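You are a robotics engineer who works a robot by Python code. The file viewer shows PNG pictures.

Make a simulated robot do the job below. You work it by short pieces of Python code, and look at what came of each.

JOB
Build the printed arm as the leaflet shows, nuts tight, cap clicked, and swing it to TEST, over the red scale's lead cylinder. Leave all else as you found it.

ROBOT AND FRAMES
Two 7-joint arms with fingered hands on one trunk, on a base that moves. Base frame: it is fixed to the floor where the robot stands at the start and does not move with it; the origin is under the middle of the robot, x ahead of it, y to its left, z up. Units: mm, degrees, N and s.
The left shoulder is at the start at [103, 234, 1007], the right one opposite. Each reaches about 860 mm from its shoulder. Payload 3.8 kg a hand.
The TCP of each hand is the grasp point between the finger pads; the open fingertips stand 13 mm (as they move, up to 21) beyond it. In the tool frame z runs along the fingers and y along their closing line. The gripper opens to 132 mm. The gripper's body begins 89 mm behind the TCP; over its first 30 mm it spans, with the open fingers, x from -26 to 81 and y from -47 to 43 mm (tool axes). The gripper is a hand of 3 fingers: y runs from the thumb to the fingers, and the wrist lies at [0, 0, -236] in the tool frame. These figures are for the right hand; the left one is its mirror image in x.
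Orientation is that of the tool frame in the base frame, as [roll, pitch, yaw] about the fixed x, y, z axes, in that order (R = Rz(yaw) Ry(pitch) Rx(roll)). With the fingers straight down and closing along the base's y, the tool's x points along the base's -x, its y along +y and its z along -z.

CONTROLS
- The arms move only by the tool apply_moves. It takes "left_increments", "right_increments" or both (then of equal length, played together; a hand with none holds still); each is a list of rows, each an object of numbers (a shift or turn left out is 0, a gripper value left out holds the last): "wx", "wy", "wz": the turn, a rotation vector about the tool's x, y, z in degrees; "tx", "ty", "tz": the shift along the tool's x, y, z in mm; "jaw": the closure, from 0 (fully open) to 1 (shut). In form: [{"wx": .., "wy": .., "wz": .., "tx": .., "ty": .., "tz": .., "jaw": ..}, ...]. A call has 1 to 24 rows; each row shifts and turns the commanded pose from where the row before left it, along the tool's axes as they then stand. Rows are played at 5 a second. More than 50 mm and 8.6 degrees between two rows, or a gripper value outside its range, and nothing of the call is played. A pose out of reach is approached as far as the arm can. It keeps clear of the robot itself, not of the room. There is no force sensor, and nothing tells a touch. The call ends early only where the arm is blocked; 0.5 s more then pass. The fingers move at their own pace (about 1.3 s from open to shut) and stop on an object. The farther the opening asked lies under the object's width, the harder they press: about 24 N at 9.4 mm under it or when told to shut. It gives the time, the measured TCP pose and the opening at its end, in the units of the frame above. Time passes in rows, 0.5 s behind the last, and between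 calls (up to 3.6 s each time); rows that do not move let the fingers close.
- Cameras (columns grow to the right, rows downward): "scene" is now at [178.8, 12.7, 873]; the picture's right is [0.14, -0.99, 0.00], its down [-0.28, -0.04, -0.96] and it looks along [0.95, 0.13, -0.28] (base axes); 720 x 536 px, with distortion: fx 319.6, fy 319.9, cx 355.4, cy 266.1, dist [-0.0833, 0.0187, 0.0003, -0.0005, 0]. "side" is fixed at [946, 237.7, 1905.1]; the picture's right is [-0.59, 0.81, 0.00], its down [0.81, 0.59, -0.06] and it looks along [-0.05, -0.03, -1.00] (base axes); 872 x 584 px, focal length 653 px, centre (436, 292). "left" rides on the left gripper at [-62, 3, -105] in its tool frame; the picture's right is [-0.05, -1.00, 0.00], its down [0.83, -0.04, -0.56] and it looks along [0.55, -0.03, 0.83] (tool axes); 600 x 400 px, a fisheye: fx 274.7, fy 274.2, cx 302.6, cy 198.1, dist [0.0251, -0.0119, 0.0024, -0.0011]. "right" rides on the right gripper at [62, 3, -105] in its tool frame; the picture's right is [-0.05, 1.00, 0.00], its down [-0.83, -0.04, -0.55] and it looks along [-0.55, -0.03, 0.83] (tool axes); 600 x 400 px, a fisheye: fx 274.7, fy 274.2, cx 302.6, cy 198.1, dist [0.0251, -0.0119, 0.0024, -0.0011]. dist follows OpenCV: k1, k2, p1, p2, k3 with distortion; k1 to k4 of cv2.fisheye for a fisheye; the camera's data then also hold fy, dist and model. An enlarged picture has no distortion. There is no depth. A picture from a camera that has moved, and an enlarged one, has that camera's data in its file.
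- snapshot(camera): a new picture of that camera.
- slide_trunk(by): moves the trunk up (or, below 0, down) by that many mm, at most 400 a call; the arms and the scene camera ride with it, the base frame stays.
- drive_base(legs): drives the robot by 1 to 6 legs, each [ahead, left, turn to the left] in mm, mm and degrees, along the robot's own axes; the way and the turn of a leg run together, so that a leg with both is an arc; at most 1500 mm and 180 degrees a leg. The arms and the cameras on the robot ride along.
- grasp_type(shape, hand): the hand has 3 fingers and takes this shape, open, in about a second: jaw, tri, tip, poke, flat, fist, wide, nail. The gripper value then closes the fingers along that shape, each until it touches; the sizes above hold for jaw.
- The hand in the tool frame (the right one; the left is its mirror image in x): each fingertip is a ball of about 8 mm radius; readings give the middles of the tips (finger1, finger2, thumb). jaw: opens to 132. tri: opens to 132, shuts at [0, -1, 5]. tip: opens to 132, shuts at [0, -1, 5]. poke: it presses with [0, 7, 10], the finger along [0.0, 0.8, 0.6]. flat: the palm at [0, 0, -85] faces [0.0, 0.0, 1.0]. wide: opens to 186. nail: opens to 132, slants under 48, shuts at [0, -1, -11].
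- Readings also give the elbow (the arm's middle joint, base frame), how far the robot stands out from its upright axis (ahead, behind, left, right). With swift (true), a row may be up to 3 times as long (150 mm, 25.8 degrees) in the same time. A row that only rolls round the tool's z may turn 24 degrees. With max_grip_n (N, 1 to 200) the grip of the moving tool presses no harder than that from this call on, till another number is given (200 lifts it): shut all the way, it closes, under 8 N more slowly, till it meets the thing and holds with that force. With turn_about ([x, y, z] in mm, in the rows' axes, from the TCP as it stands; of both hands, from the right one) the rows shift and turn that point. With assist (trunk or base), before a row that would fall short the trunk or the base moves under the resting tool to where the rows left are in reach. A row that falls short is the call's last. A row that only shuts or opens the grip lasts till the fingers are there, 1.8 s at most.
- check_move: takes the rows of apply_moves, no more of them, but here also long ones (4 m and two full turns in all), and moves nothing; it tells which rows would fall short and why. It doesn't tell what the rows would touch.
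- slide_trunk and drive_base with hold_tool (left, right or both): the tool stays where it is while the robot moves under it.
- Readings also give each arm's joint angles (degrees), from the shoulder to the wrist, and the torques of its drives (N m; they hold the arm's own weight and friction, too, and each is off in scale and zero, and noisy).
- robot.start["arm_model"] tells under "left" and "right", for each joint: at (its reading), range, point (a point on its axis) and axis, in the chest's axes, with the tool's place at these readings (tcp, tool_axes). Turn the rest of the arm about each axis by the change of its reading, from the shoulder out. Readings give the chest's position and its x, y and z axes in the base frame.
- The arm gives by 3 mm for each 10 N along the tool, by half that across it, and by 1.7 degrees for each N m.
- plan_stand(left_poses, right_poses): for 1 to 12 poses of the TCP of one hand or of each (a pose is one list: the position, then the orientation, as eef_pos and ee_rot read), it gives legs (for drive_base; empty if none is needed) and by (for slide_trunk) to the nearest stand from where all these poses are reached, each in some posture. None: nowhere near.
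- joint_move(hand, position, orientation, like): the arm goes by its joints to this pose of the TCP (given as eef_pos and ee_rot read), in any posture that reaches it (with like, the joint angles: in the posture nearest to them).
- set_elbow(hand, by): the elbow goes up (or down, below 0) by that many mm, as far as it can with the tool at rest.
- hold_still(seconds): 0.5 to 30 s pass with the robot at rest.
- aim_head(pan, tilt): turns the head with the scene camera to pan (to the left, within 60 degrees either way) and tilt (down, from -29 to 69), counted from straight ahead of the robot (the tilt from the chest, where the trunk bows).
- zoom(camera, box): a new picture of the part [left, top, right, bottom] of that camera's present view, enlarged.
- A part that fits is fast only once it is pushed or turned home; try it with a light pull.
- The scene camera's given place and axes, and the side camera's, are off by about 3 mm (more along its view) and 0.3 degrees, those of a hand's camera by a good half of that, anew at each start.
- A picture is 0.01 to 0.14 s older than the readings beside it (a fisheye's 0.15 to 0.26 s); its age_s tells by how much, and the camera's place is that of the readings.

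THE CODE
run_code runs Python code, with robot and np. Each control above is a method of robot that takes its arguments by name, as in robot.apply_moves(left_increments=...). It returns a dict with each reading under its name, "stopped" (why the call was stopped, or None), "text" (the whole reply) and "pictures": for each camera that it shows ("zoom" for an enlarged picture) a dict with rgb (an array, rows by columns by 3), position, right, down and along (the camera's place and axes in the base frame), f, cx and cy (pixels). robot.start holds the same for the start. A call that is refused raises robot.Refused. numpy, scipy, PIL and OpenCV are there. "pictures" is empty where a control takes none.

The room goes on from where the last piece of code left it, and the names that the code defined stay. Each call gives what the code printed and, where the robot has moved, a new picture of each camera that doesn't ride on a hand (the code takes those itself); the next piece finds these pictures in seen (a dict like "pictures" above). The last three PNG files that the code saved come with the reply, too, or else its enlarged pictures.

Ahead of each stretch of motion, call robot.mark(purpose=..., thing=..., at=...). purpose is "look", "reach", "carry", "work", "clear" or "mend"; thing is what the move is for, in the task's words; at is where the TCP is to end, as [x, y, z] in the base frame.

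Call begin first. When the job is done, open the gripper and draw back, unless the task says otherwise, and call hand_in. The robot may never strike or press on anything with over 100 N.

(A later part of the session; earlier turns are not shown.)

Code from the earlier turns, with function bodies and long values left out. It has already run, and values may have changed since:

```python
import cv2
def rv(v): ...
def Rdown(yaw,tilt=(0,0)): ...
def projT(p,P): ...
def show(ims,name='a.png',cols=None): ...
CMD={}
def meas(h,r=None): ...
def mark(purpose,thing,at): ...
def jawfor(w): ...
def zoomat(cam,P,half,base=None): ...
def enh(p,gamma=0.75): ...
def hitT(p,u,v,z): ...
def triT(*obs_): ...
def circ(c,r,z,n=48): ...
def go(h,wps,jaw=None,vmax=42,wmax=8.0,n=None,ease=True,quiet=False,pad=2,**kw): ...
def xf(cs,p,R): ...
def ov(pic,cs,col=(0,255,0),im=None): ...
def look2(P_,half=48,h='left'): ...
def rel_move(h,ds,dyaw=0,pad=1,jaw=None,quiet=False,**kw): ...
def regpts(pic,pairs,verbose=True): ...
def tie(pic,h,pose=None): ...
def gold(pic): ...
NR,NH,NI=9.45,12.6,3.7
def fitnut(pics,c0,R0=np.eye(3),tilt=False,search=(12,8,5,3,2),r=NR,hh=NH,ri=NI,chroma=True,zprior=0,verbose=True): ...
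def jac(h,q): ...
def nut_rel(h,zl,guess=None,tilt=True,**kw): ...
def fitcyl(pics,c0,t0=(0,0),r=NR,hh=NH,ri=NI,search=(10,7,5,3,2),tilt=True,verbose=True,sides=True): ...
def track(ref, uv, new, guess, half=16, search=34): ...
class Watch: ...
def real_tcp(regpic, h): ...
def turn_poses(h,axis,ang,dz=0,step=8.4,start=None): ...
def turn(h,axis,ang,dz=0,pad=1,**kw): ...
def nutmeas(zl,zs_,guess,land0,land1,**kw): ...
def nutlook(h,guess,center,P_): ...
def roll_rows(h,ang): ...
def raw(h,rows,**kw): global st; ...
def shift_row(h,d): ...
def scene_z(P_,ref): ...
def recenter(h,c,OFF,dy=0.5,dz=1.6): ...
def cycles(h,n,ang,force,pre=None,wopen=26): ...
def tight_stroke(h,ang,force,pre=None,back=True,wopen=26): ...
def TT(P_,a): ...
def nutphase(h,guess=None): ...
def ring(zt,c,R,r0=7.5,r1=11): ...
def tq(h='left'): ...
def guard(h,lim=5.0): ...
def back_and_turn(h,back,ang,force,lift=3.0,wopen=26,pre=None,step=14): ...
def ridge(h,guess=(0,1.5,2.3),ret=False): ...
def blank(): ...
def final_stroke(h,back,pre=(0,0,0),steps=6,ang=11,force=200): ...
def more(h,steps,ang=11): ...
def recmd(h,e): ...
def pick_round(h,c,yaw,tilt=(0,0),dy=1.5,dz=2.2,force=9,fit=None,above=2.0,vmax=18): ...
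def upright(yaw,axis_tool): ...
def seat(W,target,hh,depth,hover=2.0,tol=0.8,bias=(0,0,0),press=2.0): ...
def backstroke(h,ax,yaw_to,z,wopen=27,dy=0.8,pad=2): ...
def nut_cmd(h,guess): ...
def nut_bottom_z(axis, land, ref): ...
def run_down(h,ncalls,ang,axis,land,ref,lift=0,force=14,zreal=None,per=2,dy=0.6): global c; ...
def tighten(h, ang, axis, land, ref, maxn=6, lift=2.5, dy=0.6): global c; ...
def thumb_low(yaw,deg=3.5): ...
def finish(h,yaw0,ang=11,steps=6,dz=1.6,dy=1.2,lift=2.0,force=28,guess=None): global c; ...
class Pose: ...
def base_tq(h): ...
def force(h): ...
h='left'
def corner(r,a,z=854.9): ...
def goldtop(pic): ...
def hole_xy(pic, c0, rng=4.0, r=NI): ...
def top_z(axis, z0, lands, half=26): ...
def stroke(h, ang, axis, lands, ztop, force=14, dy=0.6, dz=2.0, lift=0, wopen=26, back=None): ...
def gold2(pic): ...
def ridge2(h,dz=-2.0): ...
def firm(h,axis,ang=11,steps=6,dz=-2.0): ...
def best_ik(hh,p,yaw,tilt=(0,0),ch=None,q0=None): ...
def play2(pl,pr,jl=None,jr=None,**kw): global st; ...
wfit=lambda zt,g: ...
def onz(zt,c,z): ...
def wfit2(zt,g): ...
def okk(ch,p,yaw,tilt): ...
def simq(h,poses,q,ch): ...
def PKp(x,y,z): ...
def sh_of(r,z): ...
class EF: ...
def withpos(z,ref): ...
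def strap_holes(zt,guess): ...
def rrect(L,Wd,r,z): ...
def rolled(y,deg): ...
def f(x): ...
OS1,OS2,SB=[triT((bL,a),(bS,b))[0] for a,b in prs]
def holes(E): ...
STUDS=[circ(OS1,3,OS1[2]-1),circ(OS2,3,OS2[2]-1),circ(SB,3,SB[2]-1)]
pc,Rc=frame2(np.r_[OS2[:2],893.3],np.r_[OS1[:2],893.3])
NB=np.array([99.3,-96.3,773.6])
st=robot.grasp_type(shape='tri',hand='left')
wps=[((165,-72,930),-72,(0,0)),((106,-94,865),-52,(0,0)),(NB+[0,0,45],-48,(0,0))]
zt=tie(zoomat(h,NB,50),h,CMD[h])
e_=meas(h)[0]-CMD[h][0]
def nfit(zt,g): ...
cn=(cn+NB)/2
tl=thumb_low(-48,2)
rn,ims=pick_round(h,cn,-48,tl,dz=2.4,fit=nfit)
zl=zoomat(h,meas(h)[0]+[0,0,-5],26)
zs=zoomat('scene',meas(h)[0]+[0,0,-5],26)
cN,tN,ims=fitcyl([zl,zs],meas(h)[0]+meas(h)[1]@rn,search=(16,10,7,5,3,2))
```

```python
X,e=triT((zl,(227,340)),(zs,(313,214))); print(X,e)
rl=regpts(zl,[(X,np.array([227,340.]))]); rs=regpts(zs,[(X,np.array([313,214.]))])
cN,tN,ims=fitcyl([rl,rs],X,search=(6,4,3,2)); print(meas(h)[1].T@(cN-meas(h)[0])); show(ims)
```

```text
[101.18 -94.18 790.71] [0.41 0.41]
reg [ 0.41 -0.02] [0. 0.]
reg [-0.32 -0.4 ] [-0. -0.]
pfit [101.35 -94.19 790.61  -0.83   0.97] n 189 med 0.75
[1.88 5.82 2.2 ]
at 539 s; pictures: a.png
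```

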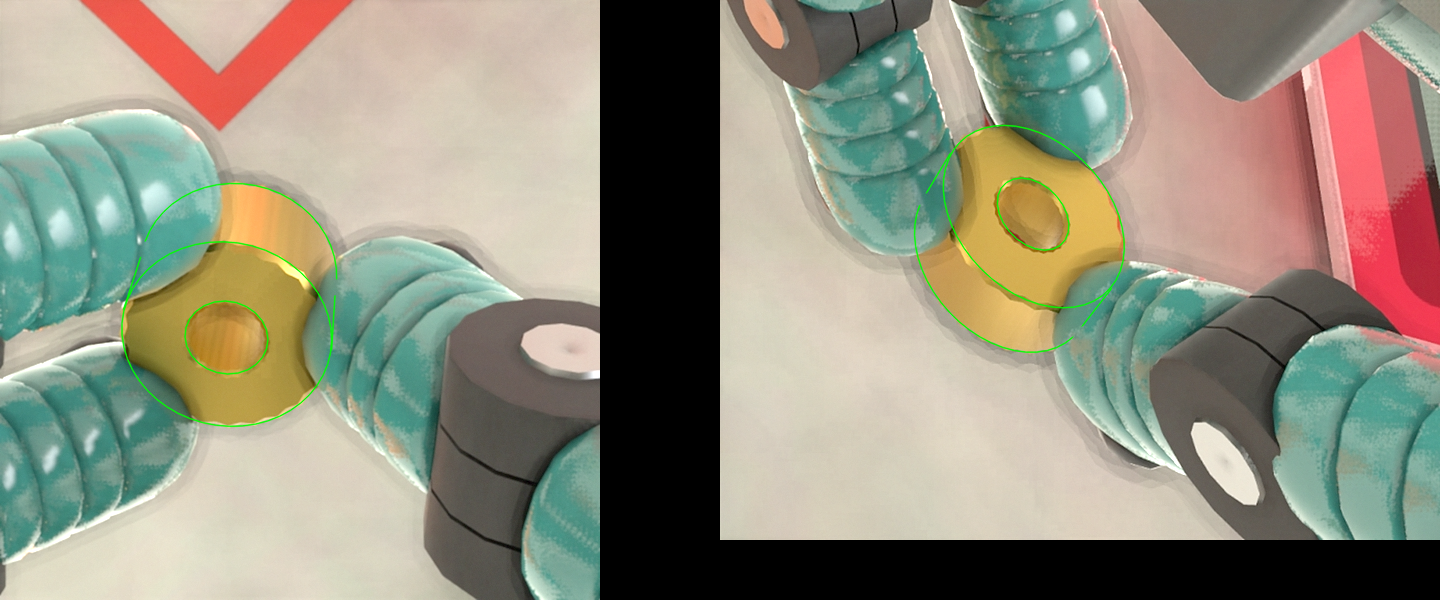

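```python
zt=tie(zl,h,CMD[h]); c_,_,_=fitcyl([zt],cN-(meas(h)[0]-CMD[h][0]),search=(6,4,3,2),tilt=False); rn=CMD[h][1].T@(onz(zt,c_,CMD[h][0][2]-2.5)-CMD[h][0]); print(rn)
tl=np.array(tl)+[0.5,-0.6]; tgt=OS2+[0,0,6+NH]-Rdown(-48,tl)@rn; p0=CMD[h][0]
wps=[(p0+[8,0,45],-48,tl),((165,-88,912),-48,tl),(tgt+[-12,-8,17],-48,tl),(tgt,-48,tl)]
go(h,wps,vmax=36,pad=3)
zl,zs=look2(OS2+[-3,8,6],42); show([enh(zl),enh(zs)])
```

```text
pfit [ 99.5  -93.6  788.63] n 44 med 0.95
[1.98 5.69 2.7 ]
left p [235.9 -62.7 915.1] yaw -48.2 zax [ 0.03  0.03 -1.  ] err [0.2 1.8 0.9] [ 0.   0.1 -0.2] w 8.3 t 541.2 stopped None
   q [115.7, 49.1, -115.9, 109.1, -76.1, 56.2, -38.8] elb [ 234.  178. 1322.] tips [[-12.1, 12.9, 4.7], [12.5, 14.9, 4.8], [-0.5, -9.7, 4.2]]
at 541 s; pictures: scene, side, a.png
```

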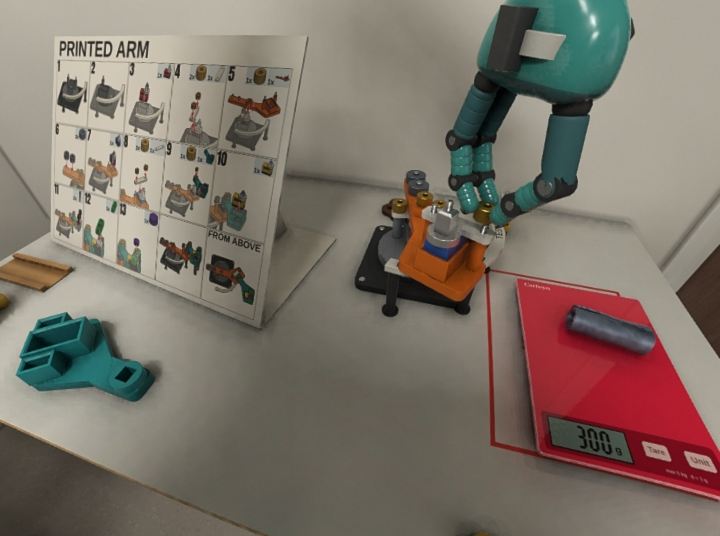

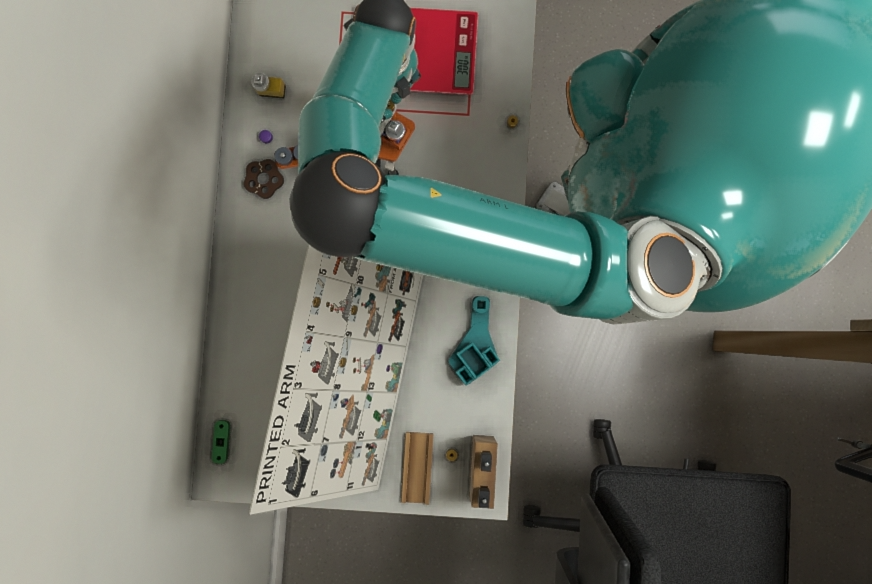

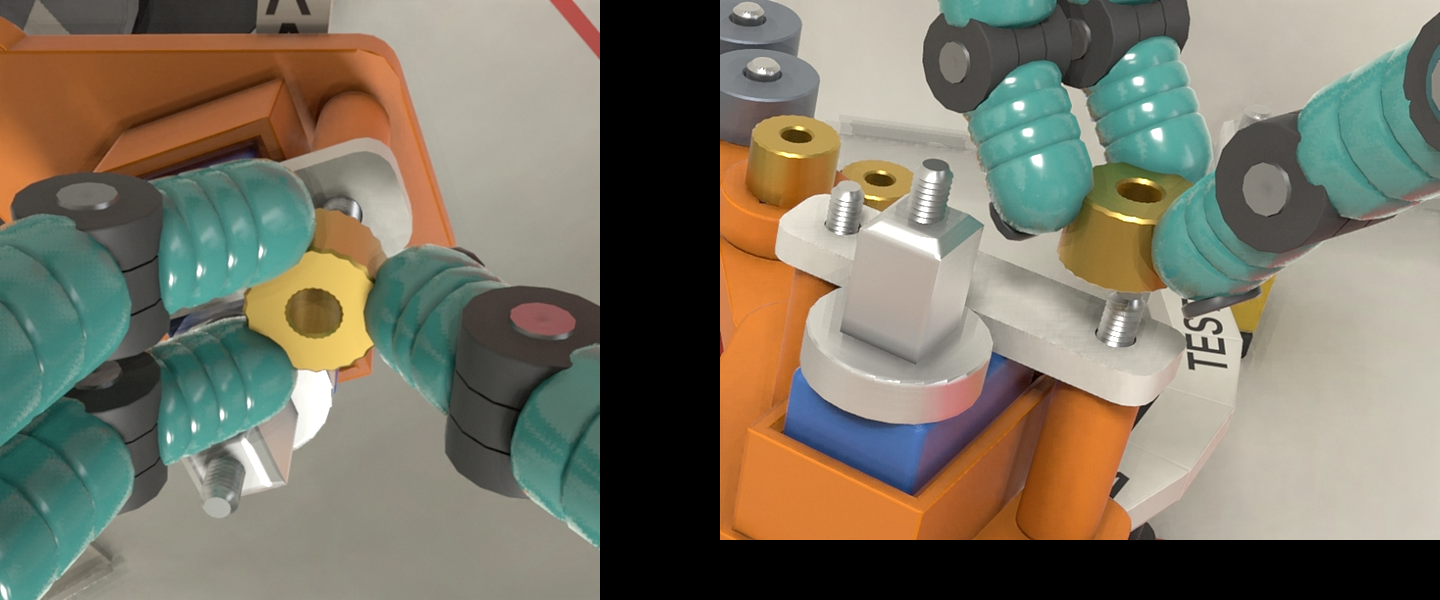

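```python
landL=[(SB,np.array([217,508.]))]; landS=[(SB,np.array([216,165.])),(OS1,np.array([126,188.]))]
rl=regpts(zl,landL); rs=regpts(zs,landS)
X,e=triT((rl,(314,313)),(rs,(420,189))); print(X-OS2,e)
cN,tN,ims=fitcyl([rl,rs],X,search=(6,4,3,2)); print(cN-OS2,'bottom',cN+rv([tN[0],tN[1],0])@[0,0,-NH]-OS2)
ZS=884.8; STM=xf([rrect(36,9,5,0),circ((26,0),3.3,0)],np.r_[pc[:2],ZS],Rc)
show([cv2.resize(ov(p_,STM+STUDS,(0,0,255),im),None,fx=1.35,fy=1.35,interpolation=cv2.INTER_CUBIC) for p_,im in zip((rl,rs),ims)])
```

```text
reg [-0.75  0.04] [-0.  0.]
reg [-1.13  1.13] [-3.3  0.5  3.9 -0.6]
[ 0.59  2.21 19.02] [0.11 0.11]
pfit [239.12 -56.7  911.93  -2.34  -0.9 ] n 172 med 0.74
[ 0.49  2.4  18.77] bottom [0.69 1.88 6.19]
at 541 s; pictures: a.png
```

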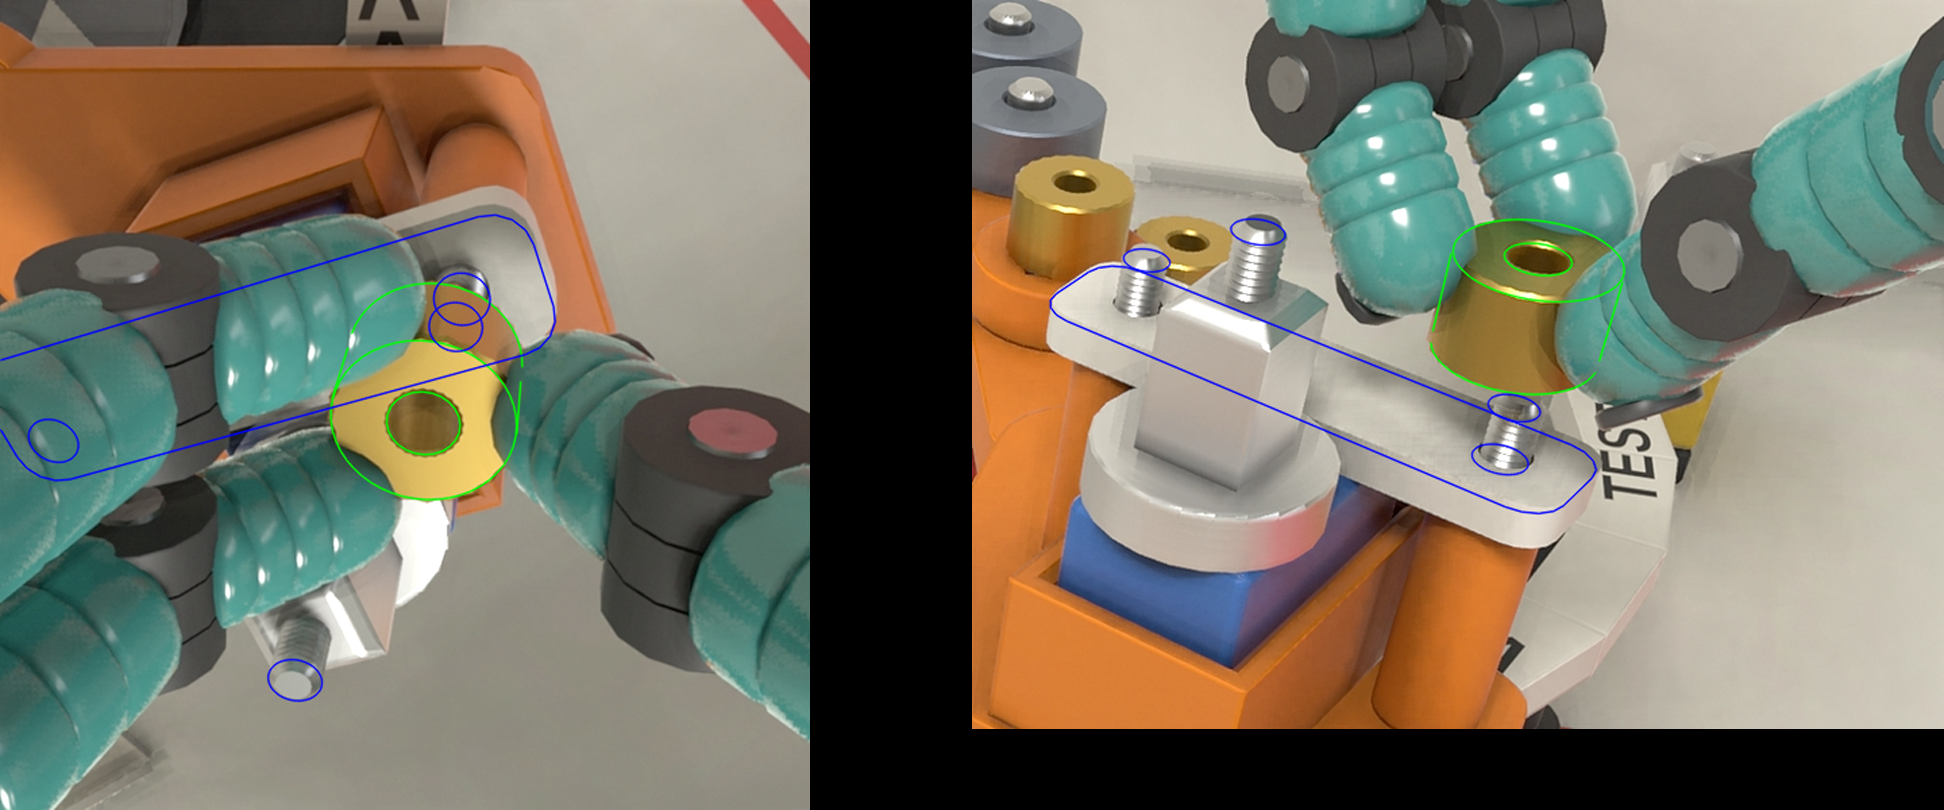

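```python
TG=OS2+[0.3,-0.45,0]
landL=[(SB,np.array([217,508.])),(hitT(rl,277,82,866.8),np.array([277,82.]))]; landS=[(hitT(rs,216,165,SB[2]),np.array([216,165.])),(hitT(rs,126,188,OS1[2]),np.array([126,188.]))]
W=Watch(h,OS2+[-3,8,6],42,(zl,zs),[landL,landS],[(projT(rl,cN)[0],projT(rs,cN)[0])]); base_tq(h)
o=W.X[0]-TG-[0,0,NH]; d=np.array([-o[0],-o[1],2.6-o[2]])*[0.85,0.85,1]
rel_move(h,[np.r_[d*0.55,0.9,0.3,0],np.r_[d*0.45,0.7,0.2,0]],pad=2,quiet=True); print(W.update()[0]-TG-[0,0,NH])
o=seat(W,TG,NH,5.3,hover=2.3,tol=1.0); print(force(h).round(1))
W.view([circ(W.X[0],NR,W.X[0][2])])
```

```text
held [239.12 -56.7  911.93] miss 0.0
  scores [0.97, 0.98, 0.98, 0.98, 0.94, 0.98]
  held [239.   -59.83 906.44] miss 0.13
[ 0.07 -0.28  0.68]
  scores [0.98, 0.98, 0.78, 0.99, 0.94, 0.97]
  held [239.32 -59.64 902.24] miss 0.3
off [ 0.39 -0.09 -3.51]
  torques [9.18, 2.37, 4.69, -2.44, -0.25, 0.15, -0.02] lag -0.3 err [1.4 1.9 0.3] [[-12.1, 12.9, 4.7], [12.5, 14.9, 4.8], [-0.1, -11.2, 4.4]]
[ 2.4  0.1 -3.6]
at 543 s; pictures: scene, side, a.png
```

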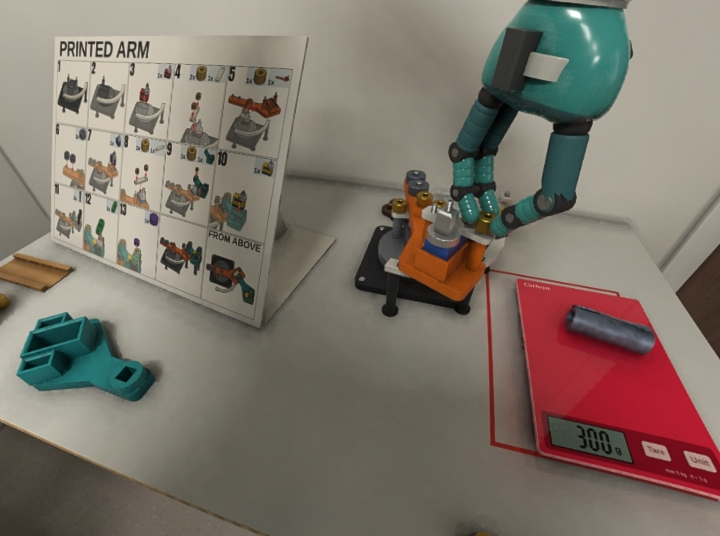

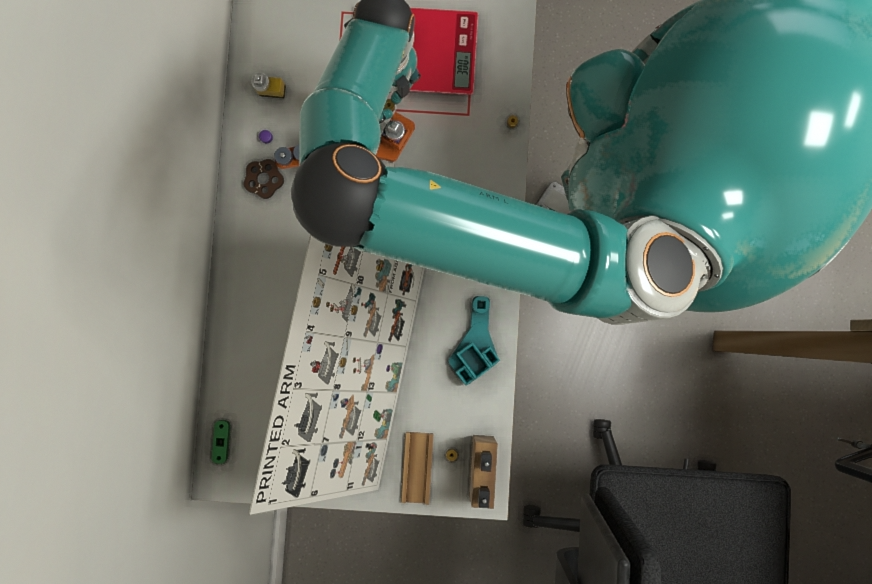

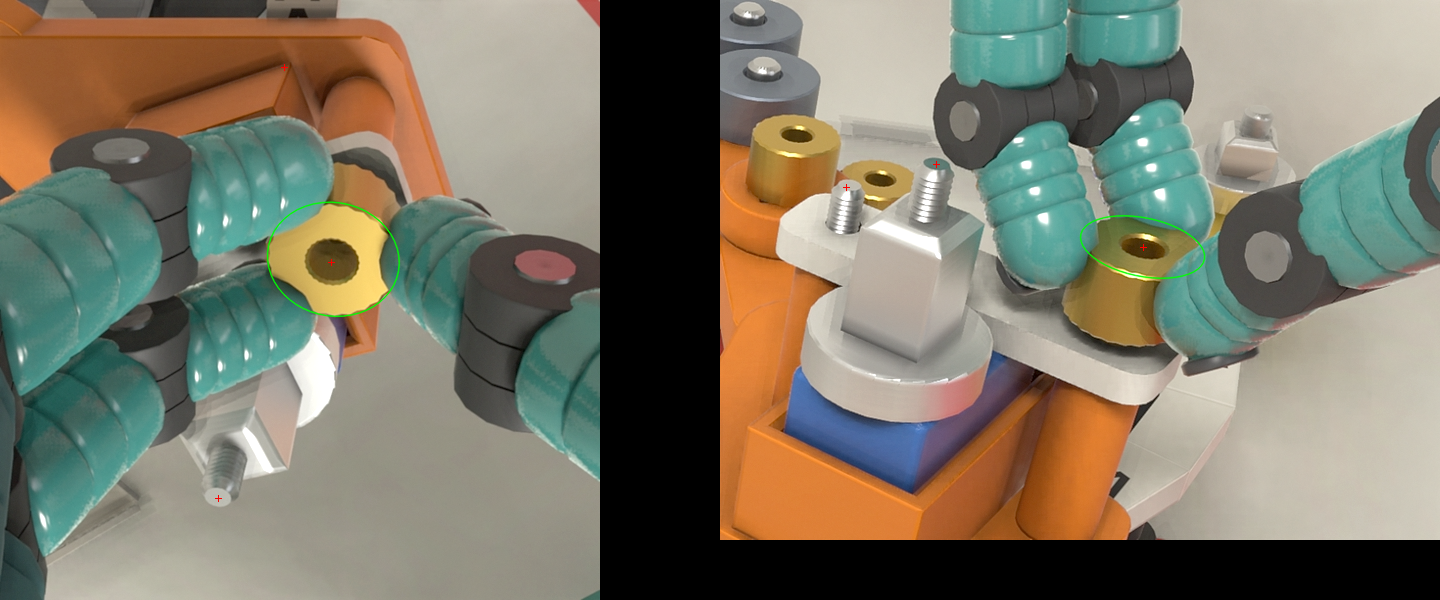

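```python
mark('work','nut on the second strap',OS2+[0,0,8])
cc=CMD[h][0]+CMD[h][1]@np.array([1.8,5.0,2.6])
turn(h,cc,-80,dz=-0.4,pad=1,quiet=True); tq(h); guard(h)
class Nut: pass
N=Nut(); N.top0=902.2; N.ang=80; N.y0=-48; N.ax=np.array([238.7,-59.9]); N.seat=884.8; N.hist=[]
backstroke(h,N.ax,N.y0,904.0,dy=0.7,pad=3); guard(h)
def nut_open(h,N,view=False):
    top=max(N.top0-N.ang/360,N.seat+NH); e=meas(h)[0]-CMD[h][0]
    zt=tie(zoomat(h,meas(h)[0]+[0,0,-4],26),h,CMD[h]); c,rr=hole_xy(zt,np.r_[CMD[h][0][:2],top-e[2]],4.5)
    off=c-CMD[h][0]-CMD[h][1]@np.array([0,0.7,0]); N.hist.append(off[:2]); print('  ang',N.ang,'nut off',off[:2].round(1),'err',e.round(1),'tcp-top %.1f'%(meas(h)[0][2]-top),'r %.2f'%rr)
    return off,top,ov(zt,[circ(c,rr,c[2]),circ(c,NR,c[2])])
off,top,im=nut_open(h,N); show([im,enh(zoomat('scene',OS2,36))])
```

```text
torques [8.78, 1.38, 7.0, 0.4, 0.11, -0.39, 0.02] lag 0.0 err [2.8 0.5 1.3] [[-12.3, 13.2, 3.8], [12.5, 14.9, 4.8], [-0.1, -11.2, 4.4]]
  ang 80 nut off [ 0.1 -0.8] err [ 0.9 -0.9 -0.2] tcp-top 1.8 r 3.90
at 549 s; pictures: scene, side, a.png
```

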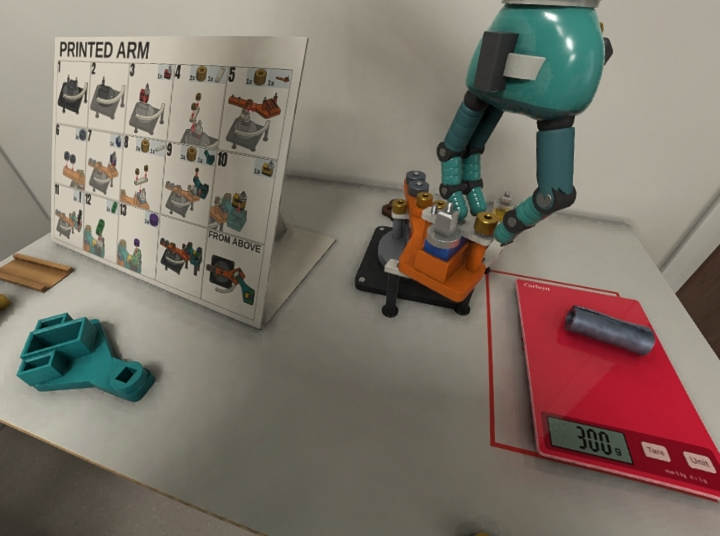

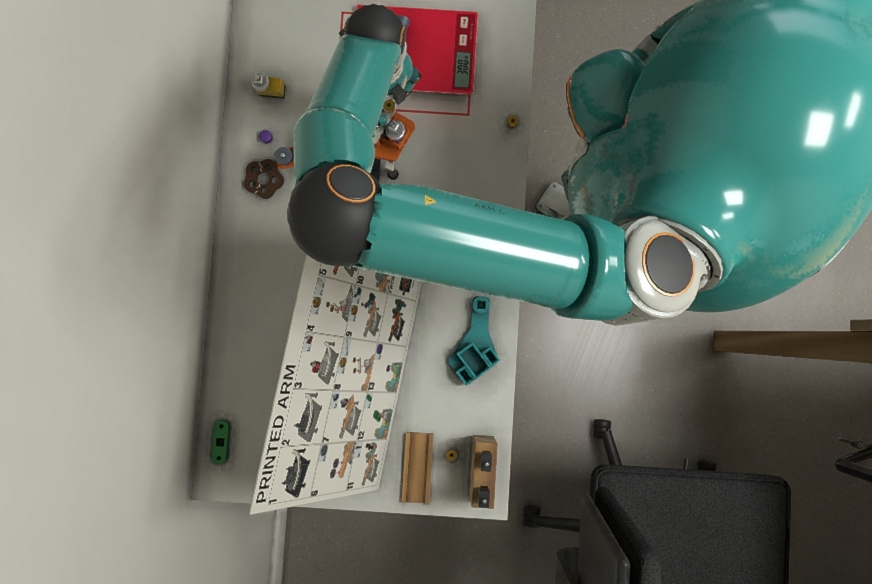

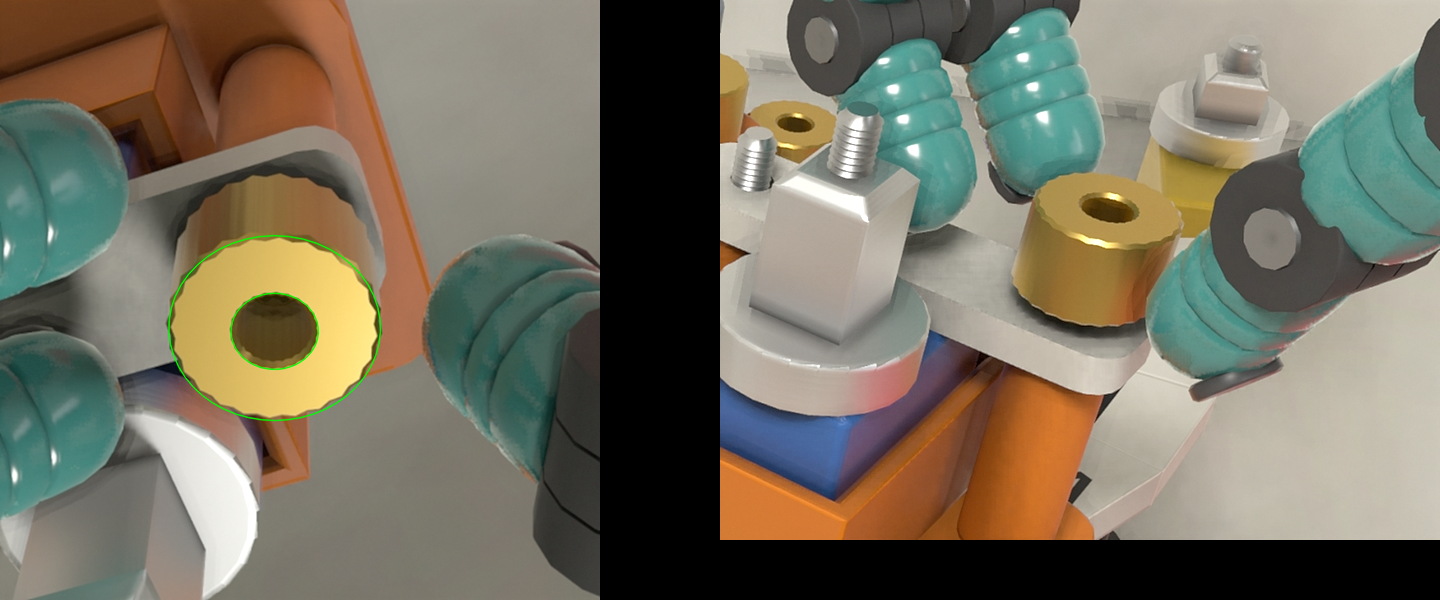

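```python
def run2(h,N,ncalls,lands,ang=80,force=14,axis=None):
    for k in range(ncalls):
        top=max(N.top0-N.ang/360,N.seat+NH); zg=max(top+1.7,N.seat+16.6); lift=max(0,N.seat+19.0-zg); lift=0 if lift<0.8 else lift
        m=np.mean(N.hist[-3:],0); d=np.r_[m*0.7 if np.linalg.norm(m)>0.9 else [0,0],0.]
        if np.any(d[:2]): N.hist=[o-d[:2] for o in N.hist]
        N.ez=0.6*getattr(N,'ez',0)+0.4*(meas(h)[0]-CMD[h][0])[2]
        d[2]=zg-N.ez-CMD[h][0][2]
        rows=[shift_row(h,d)] if np.linalg.norm(d)>0.5 else []
        for i in range(2):
            rows+=[dict(jaw=1.0)]+roll_rows(h,-ang)+[dict(jaw=jawfor(26))]; back=roll_rows(h,ang)
            rows+=([dict(tz=-lift)] if lift else [])+back+([dict(tz=lift)] if lift and i==0 else [])
        rows+=[dict(tz=0.0)]*2
        if len(rows)>24:
            j=next(i for i,r in enumerate(rows) if r.get('jaw')==1.0 and i>3); raw(h,rows[:j],max_grip_n=force); guard(h,4.5); raw(h,rows[j:])
        else: raw(h,rows,max_grip_n=force)
        guard(h,4.5); N.ang+=2*ang
        off,top,im=nut_open(h,N); assert np.linalg.norm(off[:2])<4
        if lands:
            z1,nl,im2=top_z(axis,top,lands,36); print('     top %.2f predicted %.2f'%(z1,top),nl)
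        else: im2=enh(zoomat('scene',axis,36))
    return [im,im2]
LANDS=[(P_,W.pics[1],uv) for P_,uv in W.land[1]]; AXN=np.array([239.2,-59.6,900.])
z1,nl,im2=top_z(AXN,902,LANDS,36); print(z1,nl)
ims=run2(h,N,4,LANDS,axis=AXN); show(ims)
```

```text
901.8 2
  ang 240 nut off [-0.7  0.2] err [ 1.   0.3 -1.1] tcp-top 1.4 r 3.86
     top 900.93 predicted 901.53 1
  ang 400 nut off [-0.6 -0.1] err [ 1.   0.2 -0.8] tcp-top 2.1 r 3.84
     top 900.49 predicted 901.09 1
  ang 560 nut off [-0.2  0. ] err [ 0.3 -0.5  0.2] tcp-top 4.0 r 3.88
     top 900.44 predicted 900.64 2
  ang 720 nut off [ 0.  -1.5] err [ 0.6  0.7 -2.1] tcp-top 1.8 r 3.85
     top 900.10 predicted 900.20 1
at 583 s; pictures: scene, side, a.png
```

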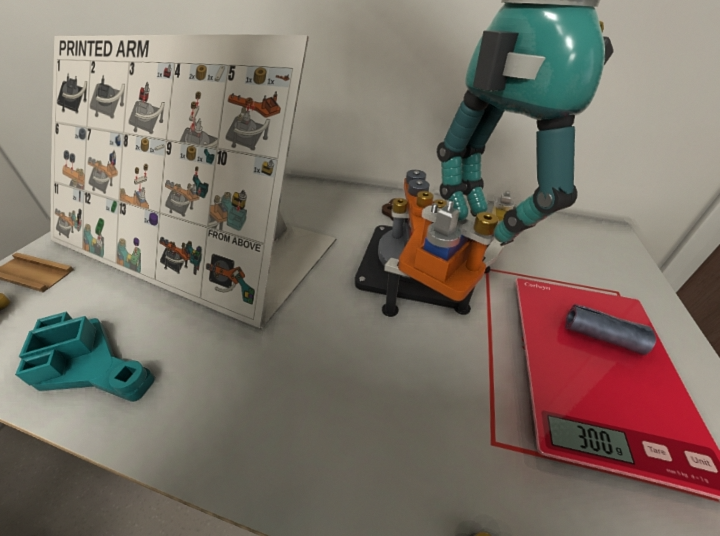

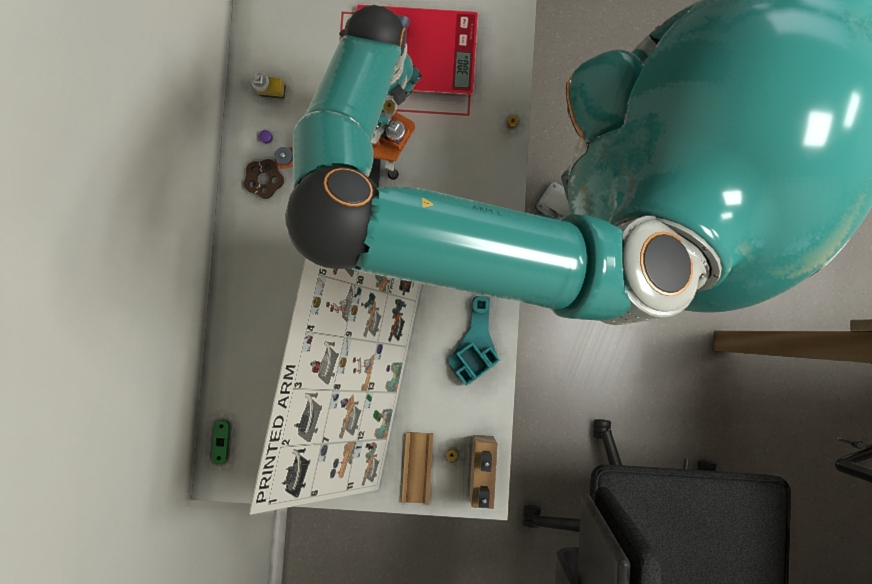

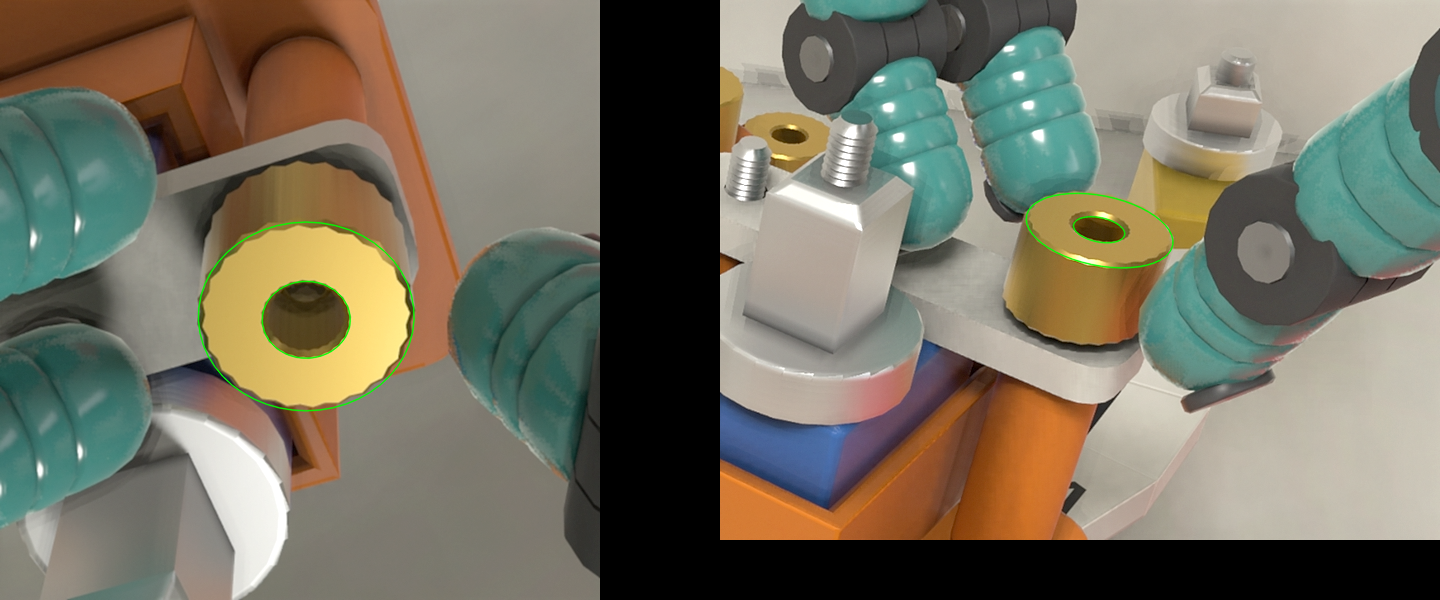

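```python
ims=run2(h,N,5,LANDS,axis=AXN); show(ims)
```

```text
ang 880 nut off [-1.1 -0.8] err [ 1.5  1.1 -0.8] tcp-top 4.2 r 3.89
     top 899.76 predicted 899.76 2
  ang 1040 nut off [-0.1 -0.8] err [ 0.4  0.  -1.1] tcp-top 4.3 r 3.88
     top 899.21 predicted 899.31 1
  ang 1200 nut off [-0.5 -0.7] err [ 1.7 -0.3 -0.5] tcp-top 5.4 r 3.89
     top 899.37 predicted 898.87 2
  ang 1360 nut off [ 0.  -1.4] err [ 1.3  0.3 -0.5] tcp-top 5.7 r 3.93
     top 898.92 predicted 898.42 2
  ang 1520 nut off [ 0.2 -0.9] err [ 0.6  0.3 -0.4] tcp-top 6.1 r 3.91
     top 898.68 predicted 897.98 1
at 626 s; pictures: scene, side, a.png
```

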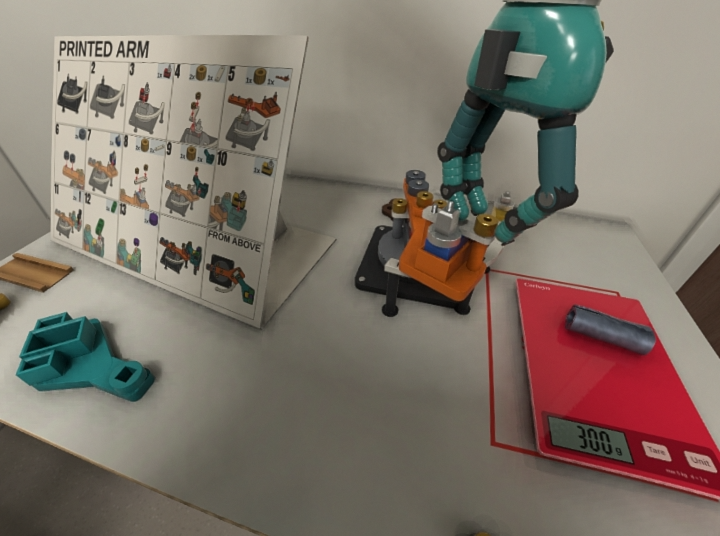

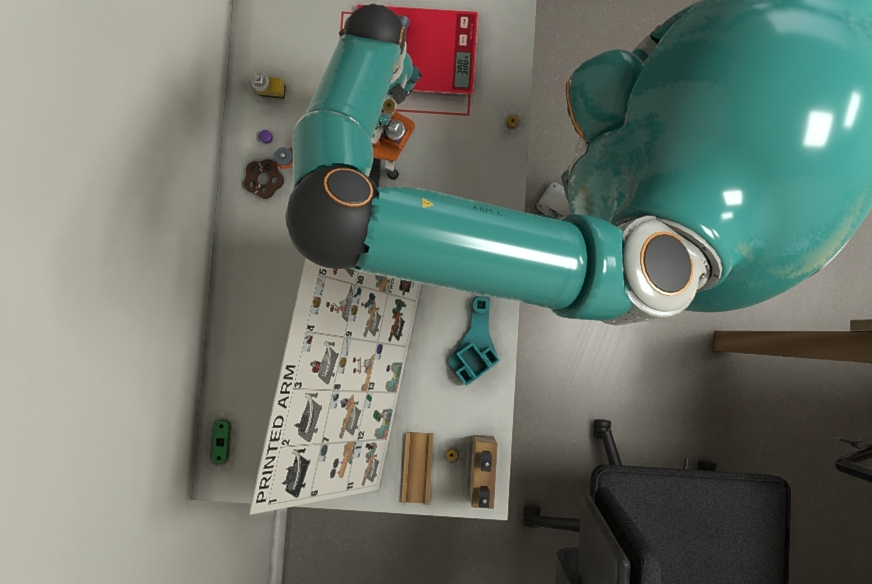

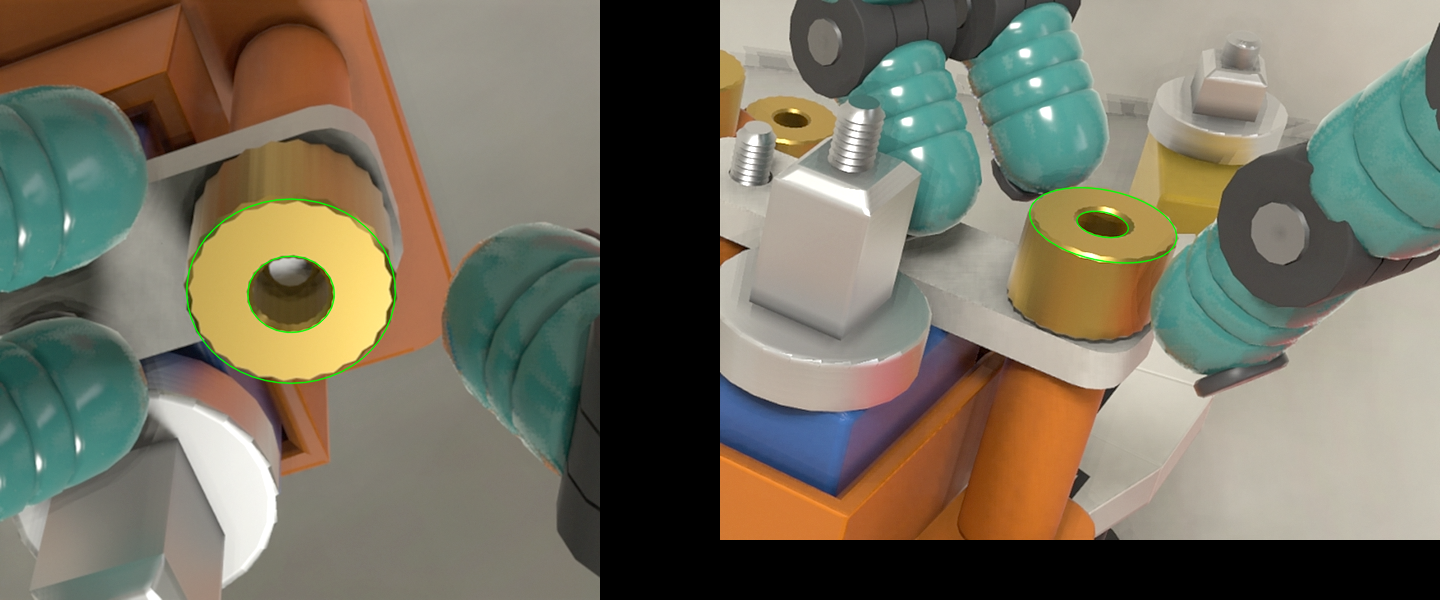

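```python
def firm_strokes(h,N,maxn,lands,axis,ang=80,lift=3.0,lim=0.11):
    # starts open and lifted, ends gripping if the seat is felt
    for k in range(maxn):
        top=max(N.top0-N.ang/360,N.seat+NH); zg=max(top+1.8,N.seat+15.0)
        m=np.mean(N.hist[-3:],0); d=np.r_[m*0.7 if np.linalg.norm(m)>0.8 else [0,0],0.]
        if np.any(d[:2]): N.hist=[o-d[:2] for o in N.hist]
        N.ez=0.6*N.ez+0.4*(meas(h)[0]-CMD[h][0])[2]; d[2]=zg-N.ez-CMD[h][0][2]; n=int(np.ceil(ang/16))
        raw(h,[shift_row(h,d),dict(jaw=1.0)]+[dict(wz=ang/n)]*n,max_grip_n=28); N.ang+=ang; t=st[h+'_joint torques'][6]; print('stroke',N.ang,'tq',t,'z %.1f'%meas(h)[0][2],'w',st[h+'_grip_width'],'err',(meas(h)[0]-CMD[h][0]).round(1),st[h+'_fingertips']); guard(h,5.5)
        if 0.04-t>lim: return True
        raw(h,[dict(jaw=jawfor(26)),dict(tz=-lift)]+roll_rows(h,ang)+[dict(tz=0.0)]); guard(h,4.5); nut_open(h,N)
        if lands: print('     top %.2f'%top_z(axis,top,lands,36)[0])
    return False
N.top0=898.6+N.ang/360
print(firm_strokes(h,N,6,LANDS,AXN))
show([enh(zoomat(h,meas(h)[0]+[0,0,-4],26)),enh(zoomat('scene',AXN,36))])
```

```text
stroke 1600 tq -0.02 z 899.9 w 9.9 err [ 1.6  1.  -1.1] [[-11.7, 13.7, 4.1], [11.9, 7.7, 4.0], [-0.2, -12.9, 2.9]]
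  ang 1600 nut off [ 1.6 -1. ] err [-0.1  0.6 -1.6] tcp-top 4.0 r 3.72
     top 898.60
stroke 1680 tq 0.04 z 900.7 w 6.5 err [ 1.5  0.2 -0.5] [[-12.5, 10.5, 4.4], [12.2, 10.5, 4.8], [-0.5, -13.3, 3.8]]
  ang 1680 nut off [ 1.  -0.5] err [0.8 0.9 0.5] tcp-top 6.5 r 3.92
     top 898.68
stroke 1760 tq -0.18 z 900.9 w 7.4 err [0.7 2.7 0.6] [[-11.6, 15.8, 5.8], [11.8, -5.2, -1.9], [0.2, -10.2, 2.7]]
True
at 638 s; pictures: scene, side, a.png
```

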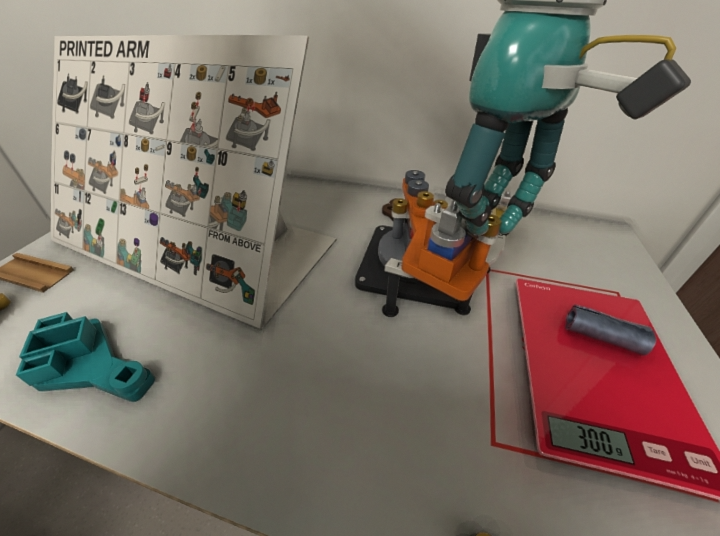

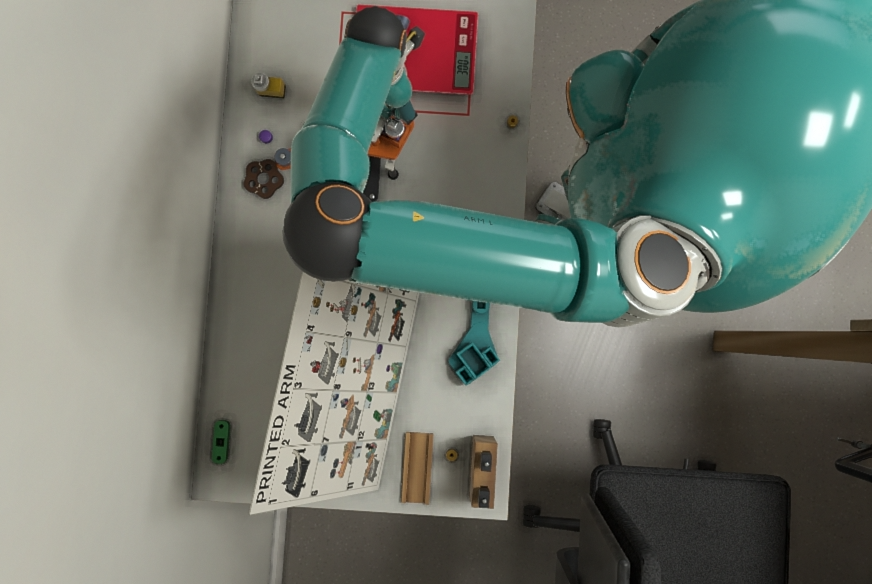

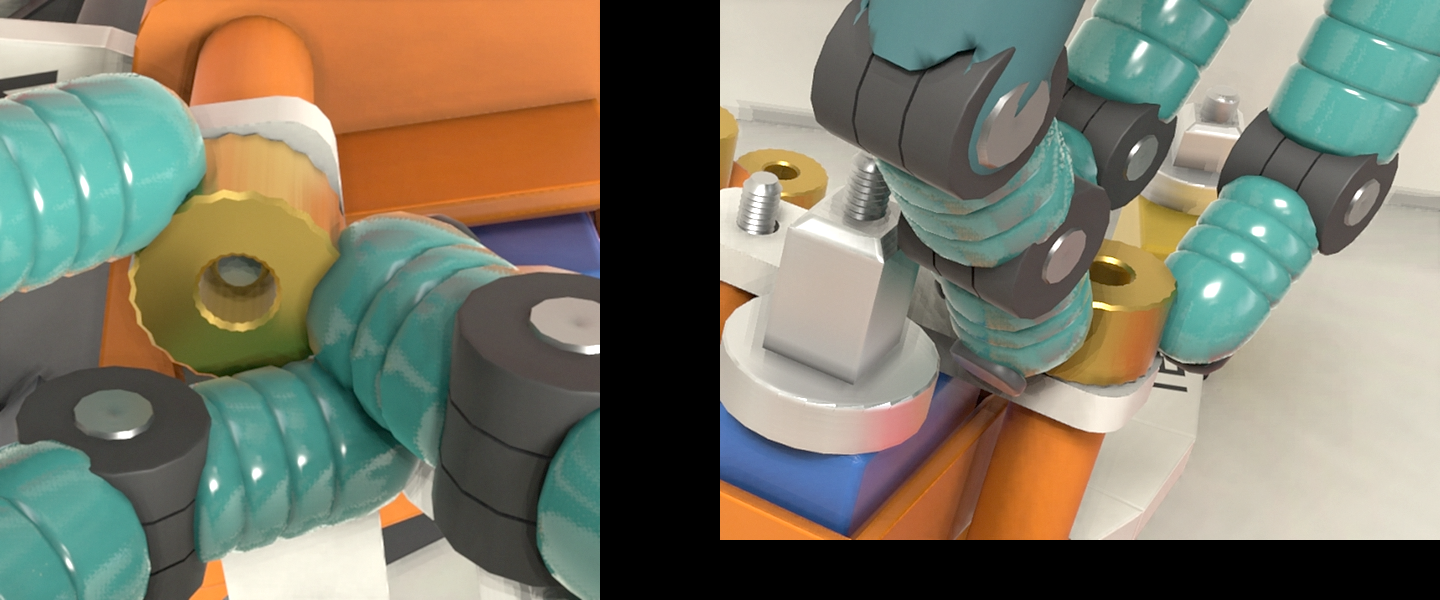

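```python
raw(h,[dict(jaw=jawfor(27)),dict(tz=-3.0)]+roll_rows(h,80)+[dict(tz=0.0)]*2); guard(h,4.5); N.hist=[]; off,top,im=nut_open(h,N)
za=zoomat('scene',AXN-[0,0,10],22); zb=zoomat(h,AXN-[0,0,5],16)
show([cv2.resize(enh(p),None,fx=1.35,fy=1.35,interpolation=cv2.INTER_CUBIC) for p in (zb,za)])
```

```text
ang 1760 nut off [ 3.3 -4.1] err [0.4 0.5 0.1] tcp-top 5.5 r 3.76
at 641 s; pictures: scene, side, a.png
```

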